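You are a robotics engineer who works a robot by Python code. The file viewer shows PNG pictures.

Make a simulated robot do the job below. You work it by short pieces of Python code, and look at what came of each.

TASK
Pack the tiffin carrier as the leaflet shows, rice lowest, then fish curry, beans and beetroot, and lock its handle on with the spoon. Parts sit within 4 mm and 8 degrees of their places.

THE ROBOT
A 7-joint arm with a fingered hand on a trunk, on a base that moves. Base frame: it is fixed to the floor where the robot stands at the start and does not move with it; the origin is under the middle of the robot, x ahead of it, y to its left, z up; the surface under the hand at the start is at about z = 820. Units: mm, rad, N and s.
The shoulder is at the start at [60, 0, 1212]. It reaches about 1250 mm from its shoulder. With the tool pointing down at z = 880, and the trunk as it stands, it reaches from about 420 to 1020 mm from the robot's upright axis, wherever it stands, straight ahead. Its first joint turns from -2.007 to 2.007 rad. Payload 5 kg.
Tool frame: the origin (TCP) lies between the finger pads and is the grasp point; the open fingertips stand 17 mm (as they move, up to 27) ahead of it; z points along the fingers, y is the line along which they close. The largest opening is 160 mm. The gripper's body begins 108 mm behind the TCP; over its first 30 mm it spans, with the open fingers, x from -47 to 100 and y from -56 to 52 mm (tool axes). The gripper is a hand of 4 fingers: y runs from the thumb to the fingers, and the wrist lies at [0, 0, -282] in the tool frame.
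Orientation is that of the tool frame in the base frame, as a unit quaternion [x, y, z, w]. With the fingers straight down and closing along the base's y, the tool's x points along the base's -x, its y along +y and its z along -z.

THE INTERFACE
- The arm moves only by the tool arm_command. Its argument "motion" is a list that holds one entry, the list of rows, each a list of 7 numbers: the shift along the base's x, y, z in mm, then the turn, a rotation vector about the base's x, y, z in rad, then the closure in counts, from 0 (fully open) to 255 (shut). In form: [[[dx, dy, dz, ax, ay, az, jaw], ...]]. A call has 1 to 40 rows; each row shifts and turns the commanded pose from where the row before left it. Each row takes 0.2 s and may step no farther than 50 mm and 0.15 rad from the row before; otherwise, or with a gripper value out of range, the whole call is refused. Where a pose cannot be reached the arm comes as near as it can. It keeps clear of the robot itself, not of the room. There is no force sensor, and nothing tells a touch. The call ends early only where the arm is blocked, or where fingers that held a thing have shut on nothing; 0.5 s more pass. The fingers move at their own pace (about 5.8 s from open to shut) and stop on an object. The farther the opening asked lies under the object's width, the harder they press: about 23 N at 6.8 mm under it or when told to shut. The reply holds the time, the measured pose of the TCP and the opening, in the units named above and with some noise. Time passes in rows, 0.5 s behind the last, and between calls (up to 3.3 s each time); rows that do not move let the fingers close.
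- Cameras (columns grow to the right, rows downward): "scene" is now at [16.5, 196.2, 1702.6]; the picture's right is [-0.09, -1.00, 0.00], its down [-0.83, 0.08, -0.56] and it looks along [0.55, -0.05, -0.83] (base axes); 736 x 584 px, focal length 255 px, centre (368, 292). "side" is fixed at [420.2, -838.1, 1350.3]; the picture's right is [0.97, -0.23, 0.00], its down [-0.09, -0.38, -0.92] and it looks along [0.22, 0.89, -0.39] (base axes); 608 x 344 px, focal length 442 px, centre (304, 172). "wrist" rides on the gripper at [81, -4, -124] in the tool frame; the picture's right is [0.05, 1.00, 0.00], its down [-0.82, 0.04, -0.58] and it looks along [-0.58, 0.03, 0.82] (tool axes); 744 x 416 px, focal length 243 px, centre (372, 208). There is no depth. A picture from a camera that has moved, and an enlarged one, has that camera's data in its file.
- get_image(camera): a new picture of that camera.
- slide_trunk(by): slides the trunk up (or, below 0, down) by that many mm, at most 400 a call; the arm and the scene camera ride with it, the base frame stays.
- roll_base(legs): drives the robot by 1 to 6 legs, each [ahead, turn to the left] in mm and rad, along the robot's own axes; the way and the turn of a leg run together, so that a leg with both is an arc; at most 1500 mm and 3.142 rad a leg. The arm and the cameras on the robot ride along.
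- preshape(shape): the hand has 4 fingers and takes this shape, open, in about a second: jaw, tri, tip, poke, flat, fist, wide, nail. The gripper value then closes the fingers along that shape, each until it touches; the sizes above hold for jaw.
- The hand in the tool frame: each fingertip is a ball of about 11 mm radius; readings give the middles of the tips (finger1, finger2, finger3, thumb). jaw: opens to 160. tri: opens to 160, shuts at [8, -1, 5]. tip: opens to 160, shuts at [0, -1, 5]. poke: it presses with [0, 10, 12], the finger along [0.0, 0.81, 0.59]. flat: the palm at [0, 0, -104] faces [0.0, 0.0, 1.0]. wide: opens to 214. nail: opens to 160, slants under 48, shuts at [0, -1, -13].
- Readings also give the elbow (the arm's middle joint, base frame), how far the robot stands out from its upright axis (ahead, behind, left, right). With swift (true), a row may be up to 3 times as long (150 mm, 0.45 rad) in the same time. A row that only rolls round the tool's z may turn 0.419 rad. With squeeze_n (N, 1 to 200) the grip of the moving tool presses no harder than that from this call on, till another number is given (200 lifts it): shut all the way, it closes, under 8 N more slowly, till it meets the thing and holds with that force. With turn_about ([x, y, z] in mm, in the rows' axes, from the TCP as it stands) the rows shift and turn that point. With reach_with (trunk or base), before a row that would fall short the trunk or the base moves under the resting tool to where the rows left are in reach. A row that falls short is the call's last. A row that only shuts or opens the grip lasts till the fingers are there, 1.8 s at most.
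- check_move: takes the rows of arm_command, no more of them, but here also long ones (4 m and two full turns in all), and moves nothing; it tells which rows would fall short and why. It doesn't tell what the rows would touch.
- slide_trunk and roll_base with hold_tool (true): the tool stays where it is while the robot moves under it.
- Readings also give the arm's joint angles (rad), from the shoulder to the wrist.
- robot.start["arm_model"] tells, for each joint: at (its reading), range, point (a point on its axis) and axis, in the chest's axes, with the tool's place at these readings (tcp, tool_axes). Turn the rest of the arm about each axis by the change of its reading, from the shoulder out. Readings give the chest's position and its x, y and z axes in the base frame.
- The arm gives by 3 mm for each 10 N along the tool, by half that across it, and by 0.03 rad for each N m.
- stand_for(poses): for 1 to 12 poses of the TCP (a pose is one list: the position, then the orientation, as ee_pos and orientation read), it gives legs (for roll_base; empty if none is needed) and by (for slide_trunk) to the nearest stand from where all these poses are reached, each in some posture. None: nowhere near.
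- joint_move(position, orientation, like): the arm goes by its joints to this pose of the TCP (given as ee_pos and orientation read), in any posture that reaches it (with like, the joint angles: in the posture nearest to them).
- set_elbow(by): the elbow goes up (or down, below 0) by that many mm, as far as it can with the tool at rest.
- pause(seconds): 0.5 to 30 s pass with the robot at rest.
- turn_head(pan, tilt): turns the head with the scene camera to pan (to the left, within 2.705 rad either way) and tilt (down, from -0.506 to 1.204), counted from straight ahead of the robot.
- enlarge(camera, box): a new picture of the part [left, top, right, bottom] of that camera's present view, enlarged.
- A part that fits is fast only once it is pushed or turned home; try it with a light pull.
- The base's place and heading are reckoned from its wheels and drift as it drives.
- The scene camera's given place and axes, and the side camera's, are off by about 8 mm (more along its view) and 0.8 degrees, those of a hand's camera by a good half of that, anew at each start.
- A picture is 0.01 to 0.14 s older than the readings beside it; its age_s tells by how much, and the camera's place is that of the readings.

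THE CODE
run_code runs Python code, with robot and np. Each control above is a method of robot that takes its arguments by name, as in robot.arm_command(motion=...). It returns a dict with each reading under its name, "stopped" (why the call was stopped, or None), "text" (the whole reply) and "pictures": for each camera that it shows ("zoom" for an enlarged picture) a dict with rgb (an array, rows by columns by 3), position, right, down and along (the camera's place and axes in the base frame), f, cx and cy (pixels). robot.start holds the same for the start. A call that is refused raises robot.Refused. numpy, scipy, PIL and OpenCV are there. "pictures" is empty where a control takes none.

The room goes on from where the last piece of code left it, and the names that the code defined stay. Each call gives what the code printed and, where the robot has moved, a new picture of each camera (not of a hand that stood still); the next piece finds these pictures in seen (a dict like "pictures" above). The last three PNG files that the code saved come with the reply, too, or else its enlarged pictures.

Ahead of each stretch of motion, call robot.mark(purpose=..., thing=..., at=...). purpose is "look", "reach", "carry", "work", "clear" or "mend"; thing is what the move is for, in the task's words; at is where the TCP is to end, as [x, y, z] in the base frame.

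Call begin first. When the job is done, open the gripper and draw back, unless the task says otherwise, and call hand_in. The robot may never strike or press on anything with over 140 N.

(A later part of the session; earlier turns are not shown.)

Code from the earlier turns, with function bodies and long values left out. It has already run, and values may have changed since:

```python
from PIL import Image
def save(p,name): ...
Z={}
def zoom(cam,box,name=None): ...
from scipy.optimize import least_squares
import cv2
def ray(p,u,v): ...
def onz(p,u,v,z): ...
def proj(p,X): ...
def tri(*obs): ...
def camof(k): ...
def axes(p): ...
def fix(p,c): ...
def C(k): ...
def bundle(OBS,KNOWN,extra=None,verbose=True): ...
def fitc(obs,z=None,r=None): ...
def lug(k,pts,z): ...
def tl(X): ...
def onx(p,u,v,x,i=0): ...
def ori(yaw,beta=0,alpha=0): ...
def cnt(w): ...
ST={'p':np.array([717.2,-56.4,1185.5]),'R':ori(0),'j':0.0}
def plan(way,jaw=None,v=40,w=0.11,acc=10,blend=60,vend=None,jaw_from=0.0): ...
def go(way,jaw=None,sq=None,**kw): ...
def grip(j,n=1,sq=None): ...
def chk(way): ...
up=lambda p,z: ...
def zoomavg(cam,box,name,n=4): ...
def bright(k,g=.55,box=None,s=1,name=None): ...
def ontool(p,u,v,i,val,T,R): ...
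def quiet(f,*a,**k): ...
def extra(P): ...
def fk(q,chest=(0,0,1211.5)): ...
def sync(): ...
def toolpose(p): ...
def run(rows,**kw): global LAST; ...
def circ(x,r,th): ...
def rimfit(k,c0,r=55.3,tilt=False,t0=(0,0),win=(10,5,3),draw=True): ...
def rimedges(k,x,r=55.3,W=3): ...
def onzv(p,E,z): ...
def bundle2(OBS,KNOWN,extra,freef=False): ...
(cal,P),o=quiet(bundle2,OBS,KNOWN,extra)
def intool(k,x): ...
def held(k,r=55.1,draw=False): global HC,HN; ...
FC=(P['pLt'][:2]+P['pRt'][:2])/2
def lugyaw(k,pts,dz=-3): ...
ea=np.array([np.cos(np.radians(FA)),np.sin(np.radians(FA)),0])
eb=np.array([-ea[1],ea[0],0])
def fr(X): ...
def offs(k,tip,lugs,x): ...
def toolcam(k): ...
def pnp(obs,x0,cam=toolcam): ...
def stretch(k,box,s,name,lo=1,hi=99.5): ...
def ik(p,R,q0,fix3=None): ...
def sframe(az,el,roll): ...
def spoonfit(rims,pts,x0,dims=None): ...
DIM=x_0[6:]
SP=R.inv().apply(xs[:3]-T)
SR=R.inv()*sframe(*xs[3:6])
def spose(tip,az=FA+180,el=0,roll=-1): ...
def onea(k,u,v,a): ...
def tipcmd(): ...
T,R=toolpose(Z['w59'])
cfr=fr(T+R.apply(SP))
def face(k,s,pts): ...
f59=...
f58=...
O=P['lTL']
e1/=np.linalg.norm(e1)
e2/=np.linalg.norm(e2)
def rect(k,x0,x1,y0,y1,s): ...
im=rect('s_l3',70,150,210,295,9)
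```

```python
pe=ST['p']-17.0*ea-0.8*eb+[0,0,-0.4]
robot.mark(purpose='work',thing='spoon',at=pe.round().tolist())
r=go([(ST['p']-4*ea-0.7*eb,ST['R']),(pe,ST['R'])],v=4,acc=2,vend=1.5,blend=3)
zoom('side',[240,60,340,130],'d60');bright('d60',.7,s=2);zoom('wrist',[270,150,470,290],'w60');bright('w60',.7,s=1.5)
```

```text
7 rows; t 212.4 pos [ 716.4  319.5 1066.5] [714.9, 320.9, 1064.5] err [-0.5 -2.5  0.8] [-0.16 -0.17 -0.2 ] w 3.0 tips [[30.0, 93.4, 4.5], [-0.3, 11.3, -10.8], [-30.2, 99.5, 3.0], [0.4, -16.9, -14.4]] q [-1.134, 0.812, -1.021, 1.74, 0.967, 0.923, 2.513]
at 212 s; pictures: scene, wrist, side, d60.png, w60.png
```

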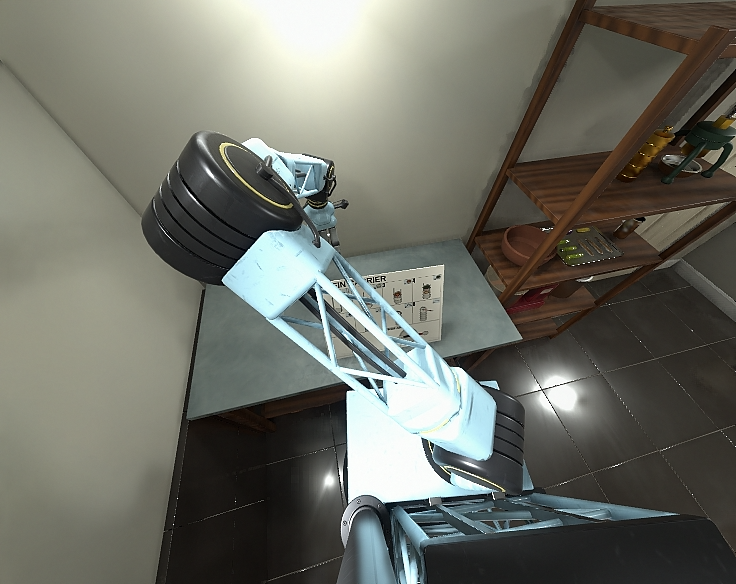

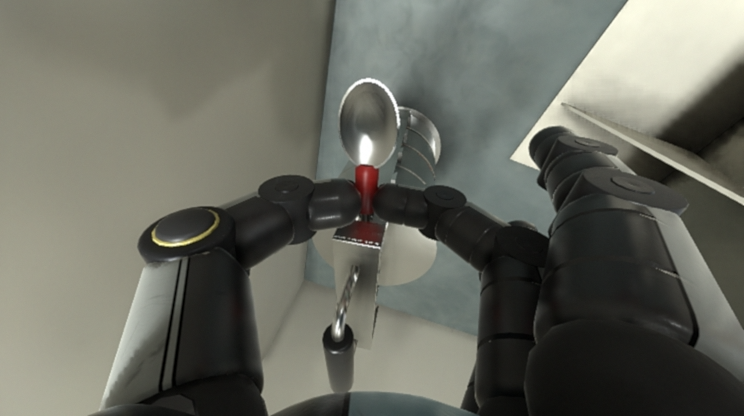

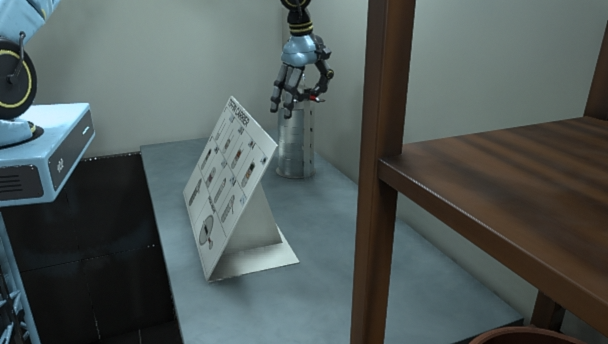

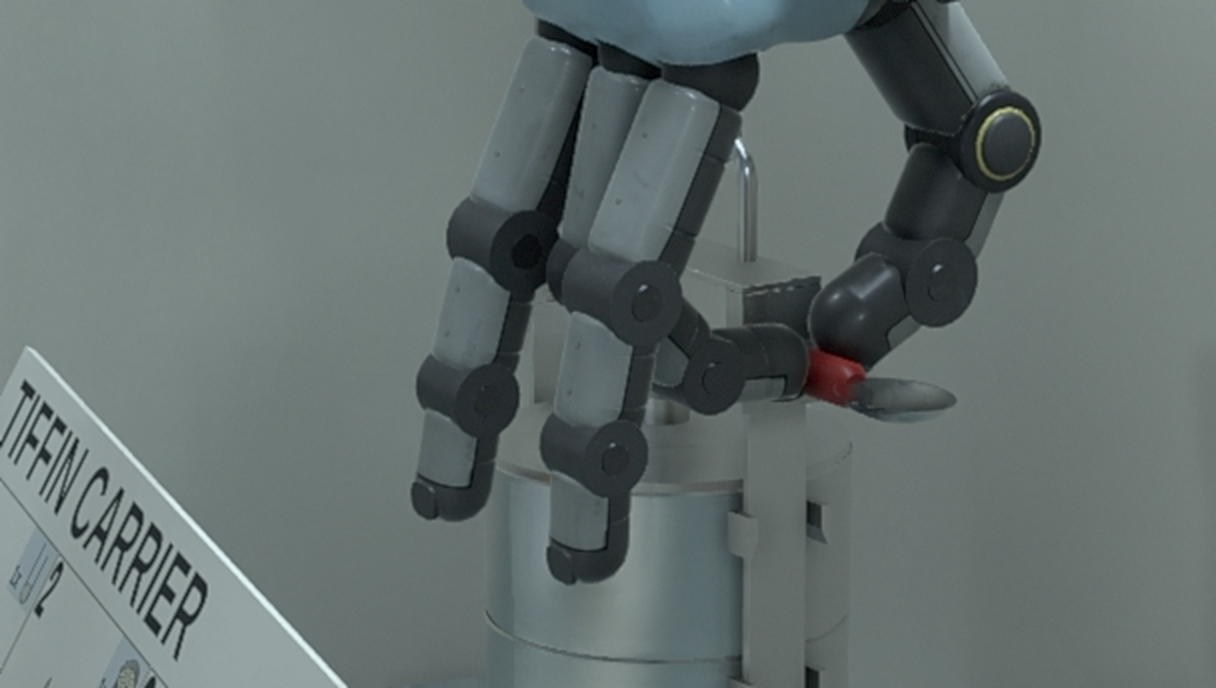

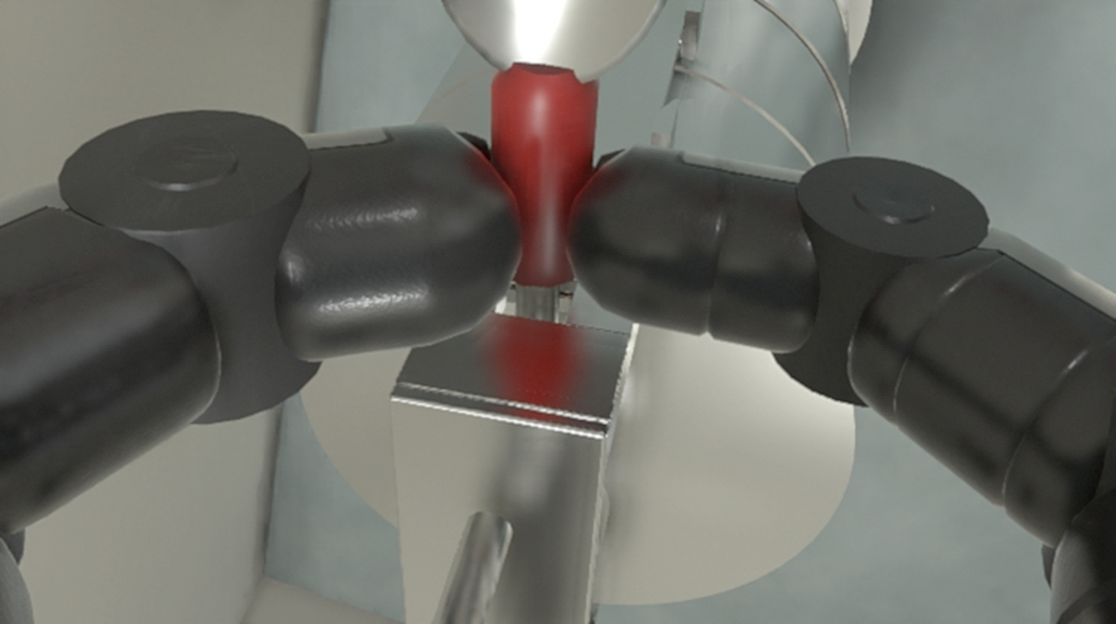

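```python
T,R=toolpose(Z['w60']);cfr=fr(T+R.apply(SP));print('model collar',cfr)
f60=face('w60',1.5,[((13.3,0),(391,397)),((-13.3,0),(605,437)),((4.7,18.4),(496,314)),((-4.7,18.4),(563,325)),((-13.3,18.4),(630,337))])
print('collar top front',fr(onz(C('w60'),540/1.5,286/1.5,cfr[2]+6))[0]-f60[0],'top rear',fr(onz(C('w60'),545/1.5,73/1.5,cfr[2]+6))[0]-f60[0],'model',cfr[0]-f60[0])
c=toolcam('w55b');o,d=ray(c,555/1.5,35/1.5);o=T+R.apply(o);d=R.apply(d);print('bowl end (leaflet 72.7)',fr(o+d*(cfr[2]-o[2])/d[2])[0]-f60[0])
def oneb(k,u,v,b):
    o,d=ray(C(k),u,v);return o+d*((b-(o-[*FC,0])@eb)/(d@eb))
print('side: collar rear (leaflet 33)',fr(oneb('d60',851/2,386/2,-2.8))[0]-63.5)
zoom('wrist',[305,180,429,250],'w60b');bright('w60b',.7,s=1.5)
```

```text
model collar [  68.2   -0.6 1071.3]
w60 [  62.09   -0.12 1092.86] 1.9
collar top front 8.4104103287346 top rear 38.6104103287346 model 6.110410328734602
bowl end (leaflet 72.7) 76.0104103287346
side: collar rear (leaflet 33) 33.099999999999994
at 212 s; pictures: w60b.png
```

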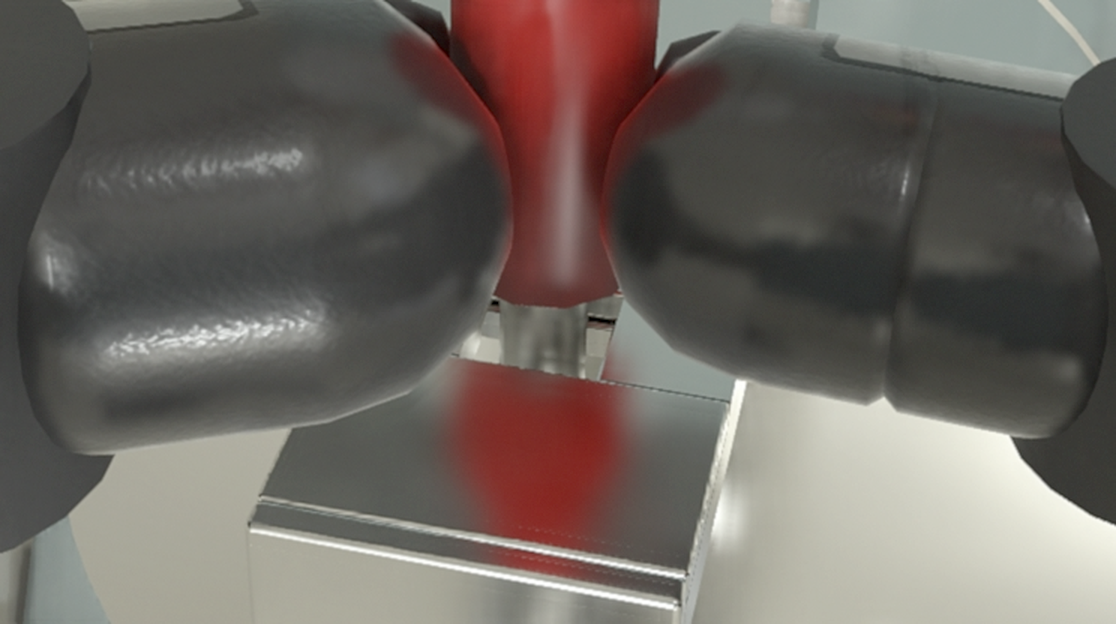

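```python
pe=ST['p']-3.0*ea+[0,0,-0.6]
robot.mark(purpose='work',thing='spoon',at=pe.round().tolist())
r=go([(pe,ST['R'])],v=2,acc=2,vend=2)
zoom('wrist',[270,150,470,290],'w61');bright('w61',.7,s=1.5)
pz=np.array([715,60,1215.])
robot.mark(purpose='clear',thing='spoon',at=pz.tolist())
j=cnt(40);ST['j']=j
r=run([[0,0,0,0,0,0,j]])
zoom('wrist',[235,65,503,290],'w62');bright('w62',.7,s=1.5)
```

```text
3 rows; t 213.3 pos [ 713.9  323.9 1064.2] [714.2, 325.2, 1063.6] err [-1.9 -1.  -0.9] [-0.29 -0.12 -0.21] w 3.0 tips [[30.0, 93.4, 4.5], [-0.3, 11.3, -10.8], [-30.2, 99.5, 3.0], [0.4, -16.9, -14.4]] q [-1.138, 0.813, -1.019, 1.738, 0.967, 0.923, 2.519]
1 rows; t 215.0 pos [ 713.9  323.5 1064.5] [714.1, 324.9, 1063.9] err [-1.9 -1.3 -0.6] [-0.27 -0.12 -0.21] w 38.8 tips [[30.1, 123.8, -14.9], [0.0, 29.7, -10.5], [-29.9, 123.5, -14.2], [-0.5, -33.2, -13.8]] q [-1.138, 0.813, -1.019, 1.738, 0.969, 0.923, 2.519]
at 215 s; pictures: scene, wrist, side, w61.png, w62.png
```

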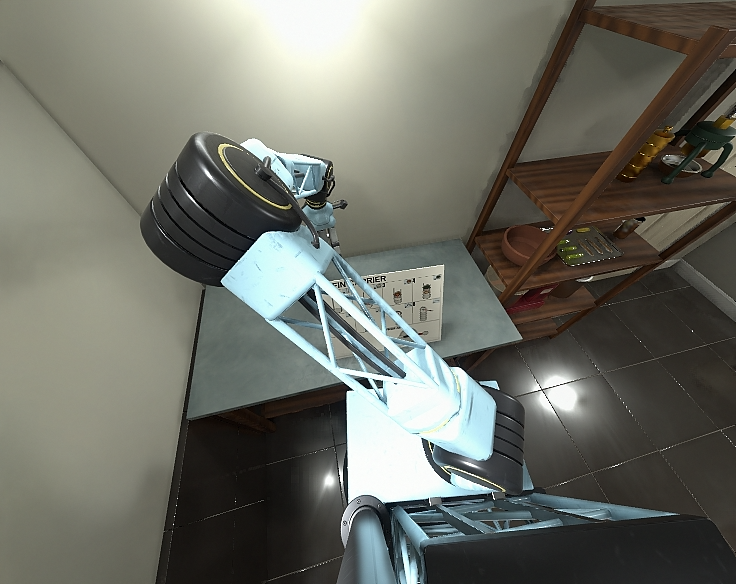

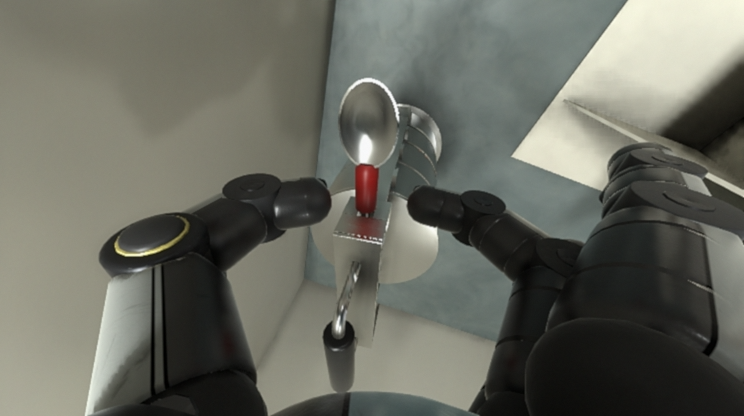

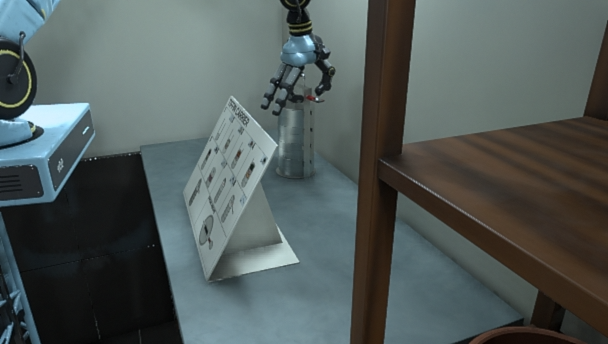

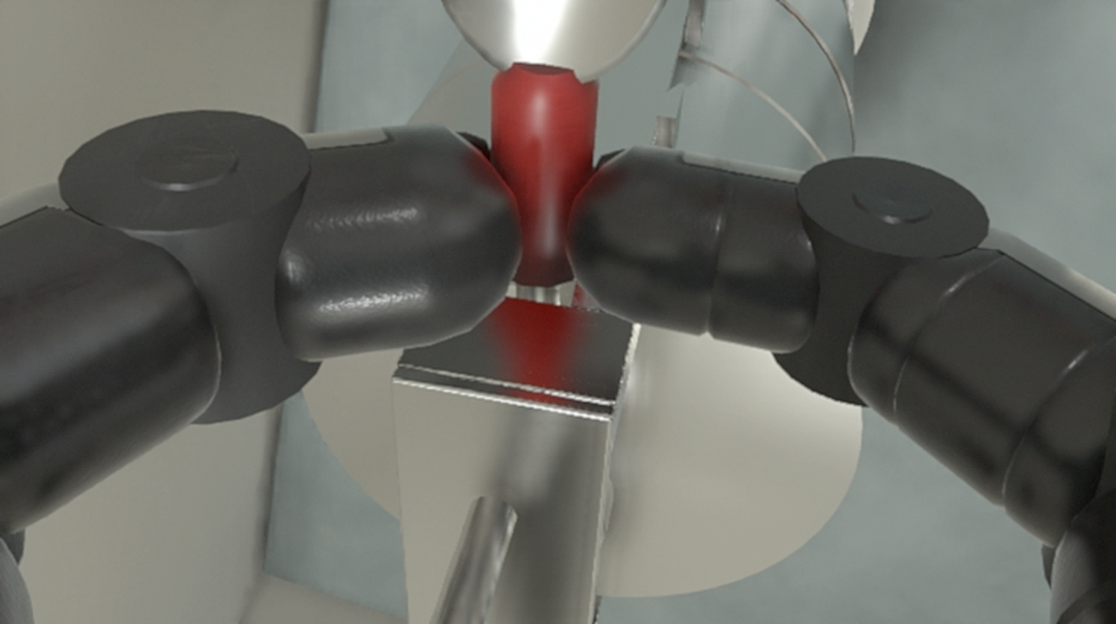

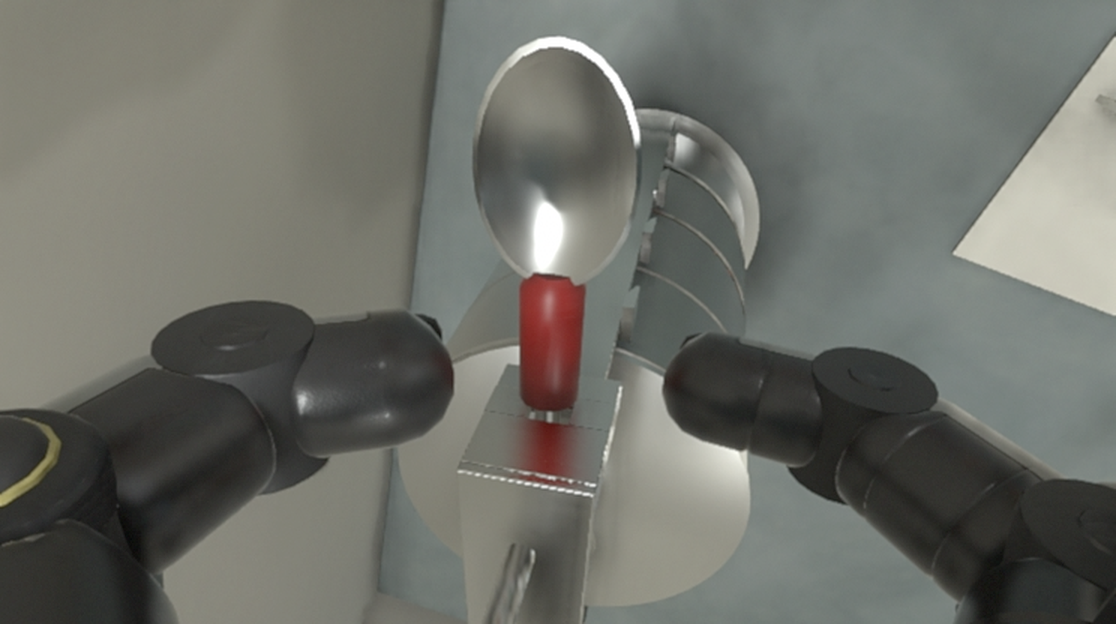

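```python
pz=np.array([700,-60,1215.])
robot.mark(purpose='clear',thing='spoon',at=pz.tolist())
r=go([(ST['p']+[0,0,75]+6*ea,ST['R']),(pz,ori(-255,0))],jaw=0,jaw_from=0.25,v=34,acc=6,vend=6,blend=40)
r=run([[0,0,0,0,0,0,0]]);print(r['gripper_width'])
zoom('side',[255,60,345,120],'d63');bright('d63',.7,s=2);zoom('scene',[262,205,362,305],'s63');bright('s63',.7,s=1.5);zoom('side',[235,60,365,190],'d64');bright('d64',.7,s=2)
```

```text
20 rows; t 219.5 pos [ 697.7  -59.9 1212.5] [697.7, -59.4, 1213.1] err [-2.3  0.1 -2.5] [0.2  0.14 0.27] w 159.1 tips [[30.1, 123.8, -14.9], [0.7, 91.4, 6.0], [-30.9, 123.9, -14.7], [-0.2, -91.8, 4.3]] q [-0.745, 0.653, -1.229, 1.696, 0.644, 1.269, 2.246]
1 rows; t 219.8 pos [ 698.1  -60.  1212.8] [698.1, -59.6, 1213.3] err [-1.9 -0.  -2.2] [0.17 0.14 0.25] w 159.1 tips [[30.1, 123.8, -14.9], [0.7, 91.4, 6.0], [-30.9, 123.9, -14.7], [-0.2, -91.8, 4.3]] q [-0.744, 0.653, -1.229, 1.696, 0.644, 1.269, 2.248]
159.1
at 220 s; pictures: scene, wrist, side, d63.png, s63.png, d64.png
```

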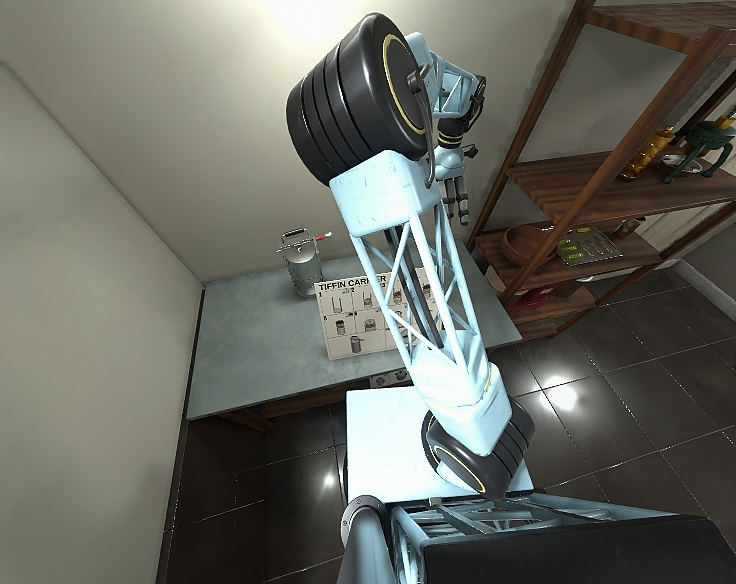

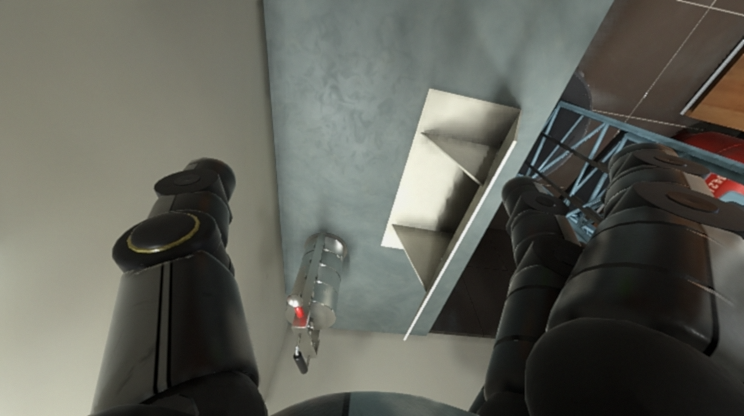

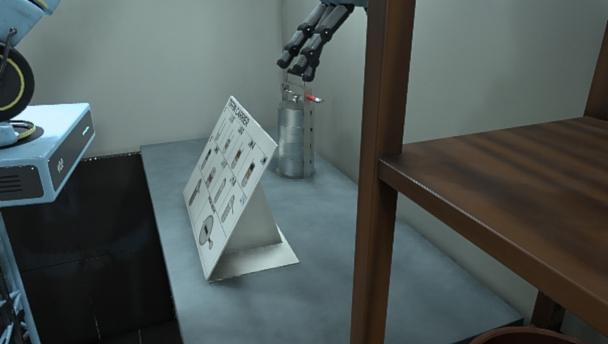

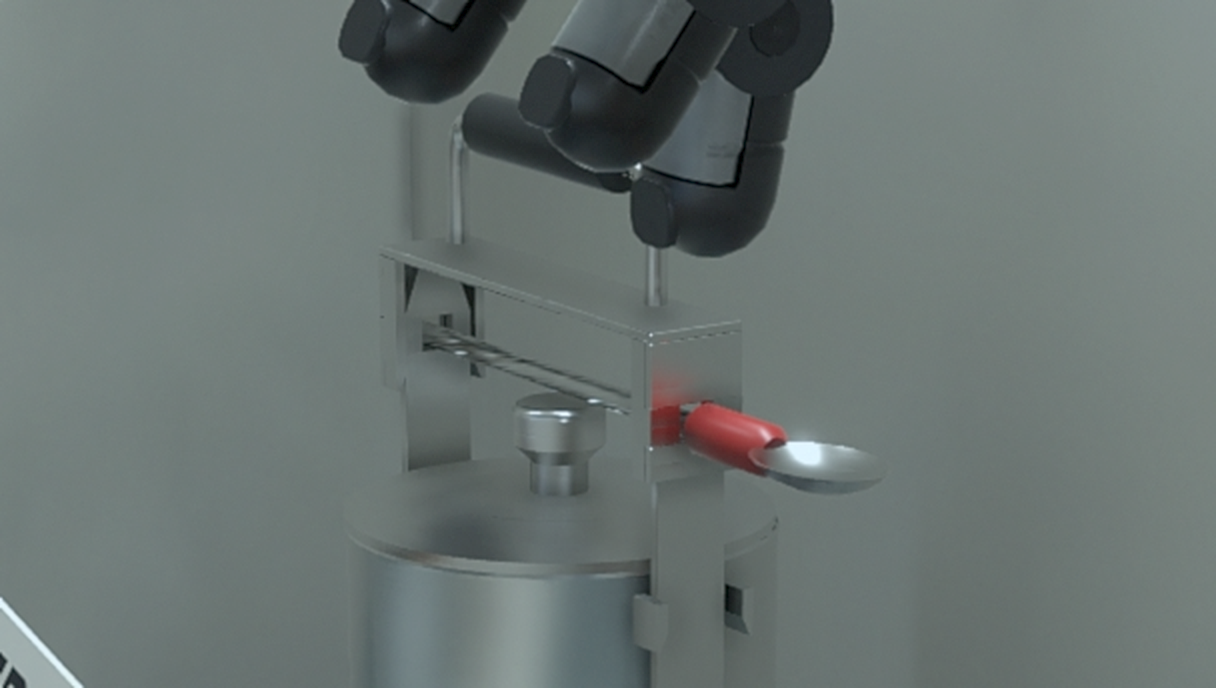

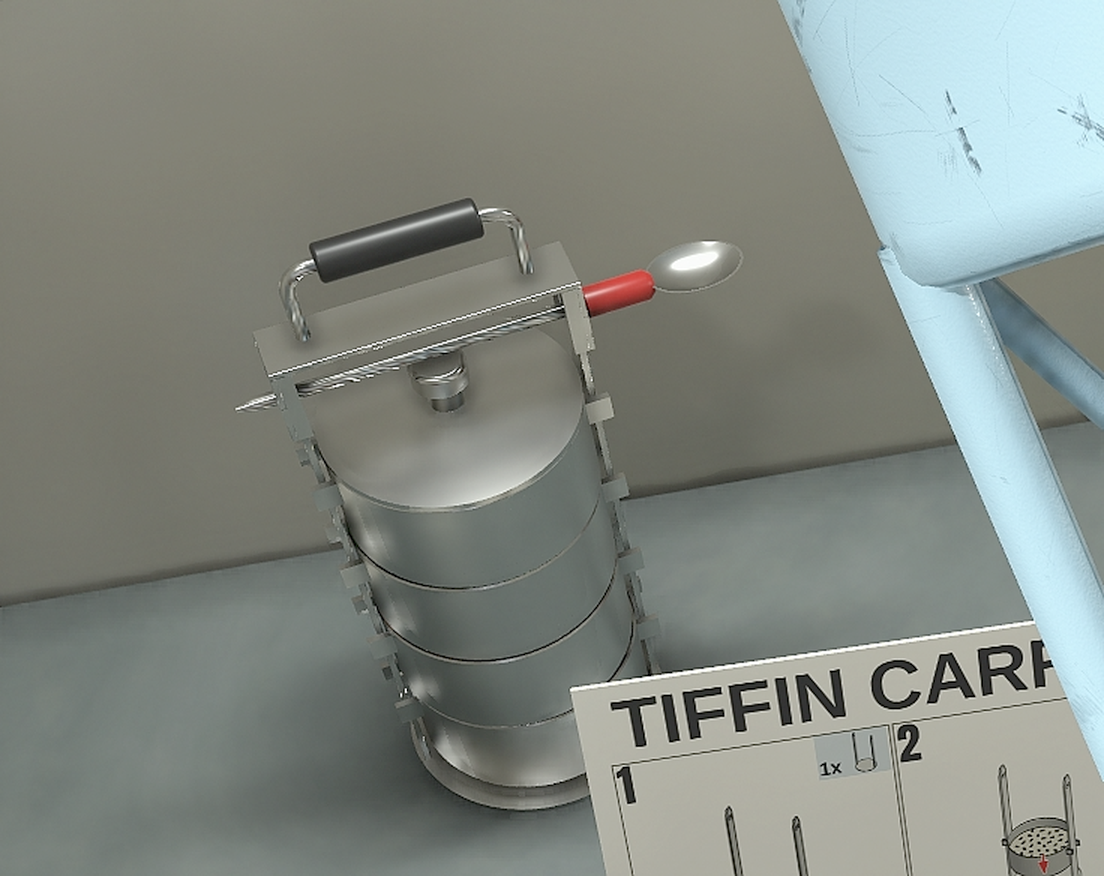

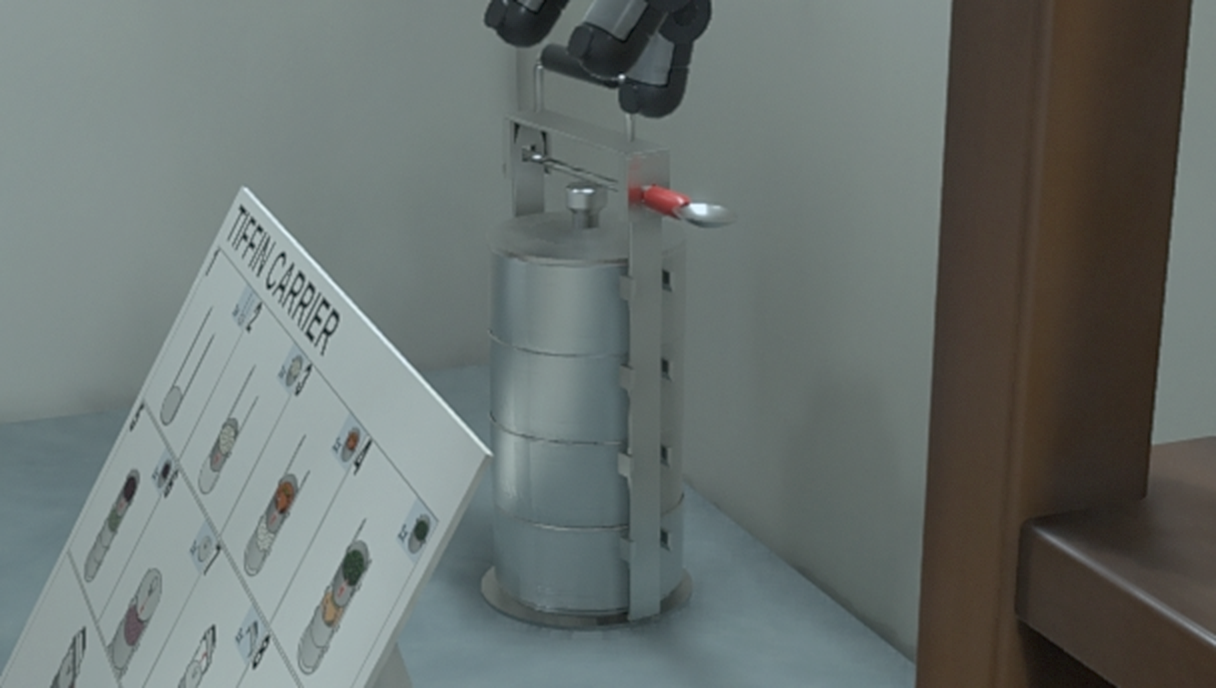

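```python
Ln=fr(tri((C('s63'),269/1.5,377/1.5),(C('d63'),380/2,248/2))[0]);Rn=fr(tri((C('s63'),580/1.5,282/1.5),(C('d63'),648/2,334/2))[0]);print(Ln,Rn)
tip=fr(onz(C('s63'),235/1.5,409/1.5,Ln[2]-24));be=fr(onz(C('s63'),743/1.5,253/1.5,Ln[2]-24));print('tip out',Ln[0]-tip[0],'(13.1) bowl end',be[0]-Rn[0],'(72.7)')
xs=spoonfit([('s63',1.5,[(648,269),(660,251),(690,241),(720,239),(740,250),(740,268),(720,285),(690,292),(662,290)]),('d63',2,[(752,457),(790,441),(830,442),(866,451),(884,466),(870,477),(830,480),(790,476),(765,469)])],[('s63',1.5,(235,409),'tip'),('s63',1.5,(620,292),None),('d63',2,(440,337),None),('d63',2,(735,438),None)],[715,332,1067,111,0,0],DIM)
print('leaflet corners now/start',proj(C('d64'),P['lTL'])*2,(243,187),proj(C('d64'),P['lTR'])*2,(486,456))
```

```text
[ -61.5  -14.7 1090.4] [  63.1  -16.3 1091.2]
tip out 16.799999999999997 (13.1) bowl end 72.20000000000002 (72.7)
[ 712.74  332.7  1067.78  110.07   -1.06   -1.83] 2.54
leaflet corners now/start [243.046 187.018] (243, 187) [485.909 454.613] (486, 456)
at 220 s; pictures: none, as the robot has not moved
```

Request:
hand_in()

```text
Handed in.
```

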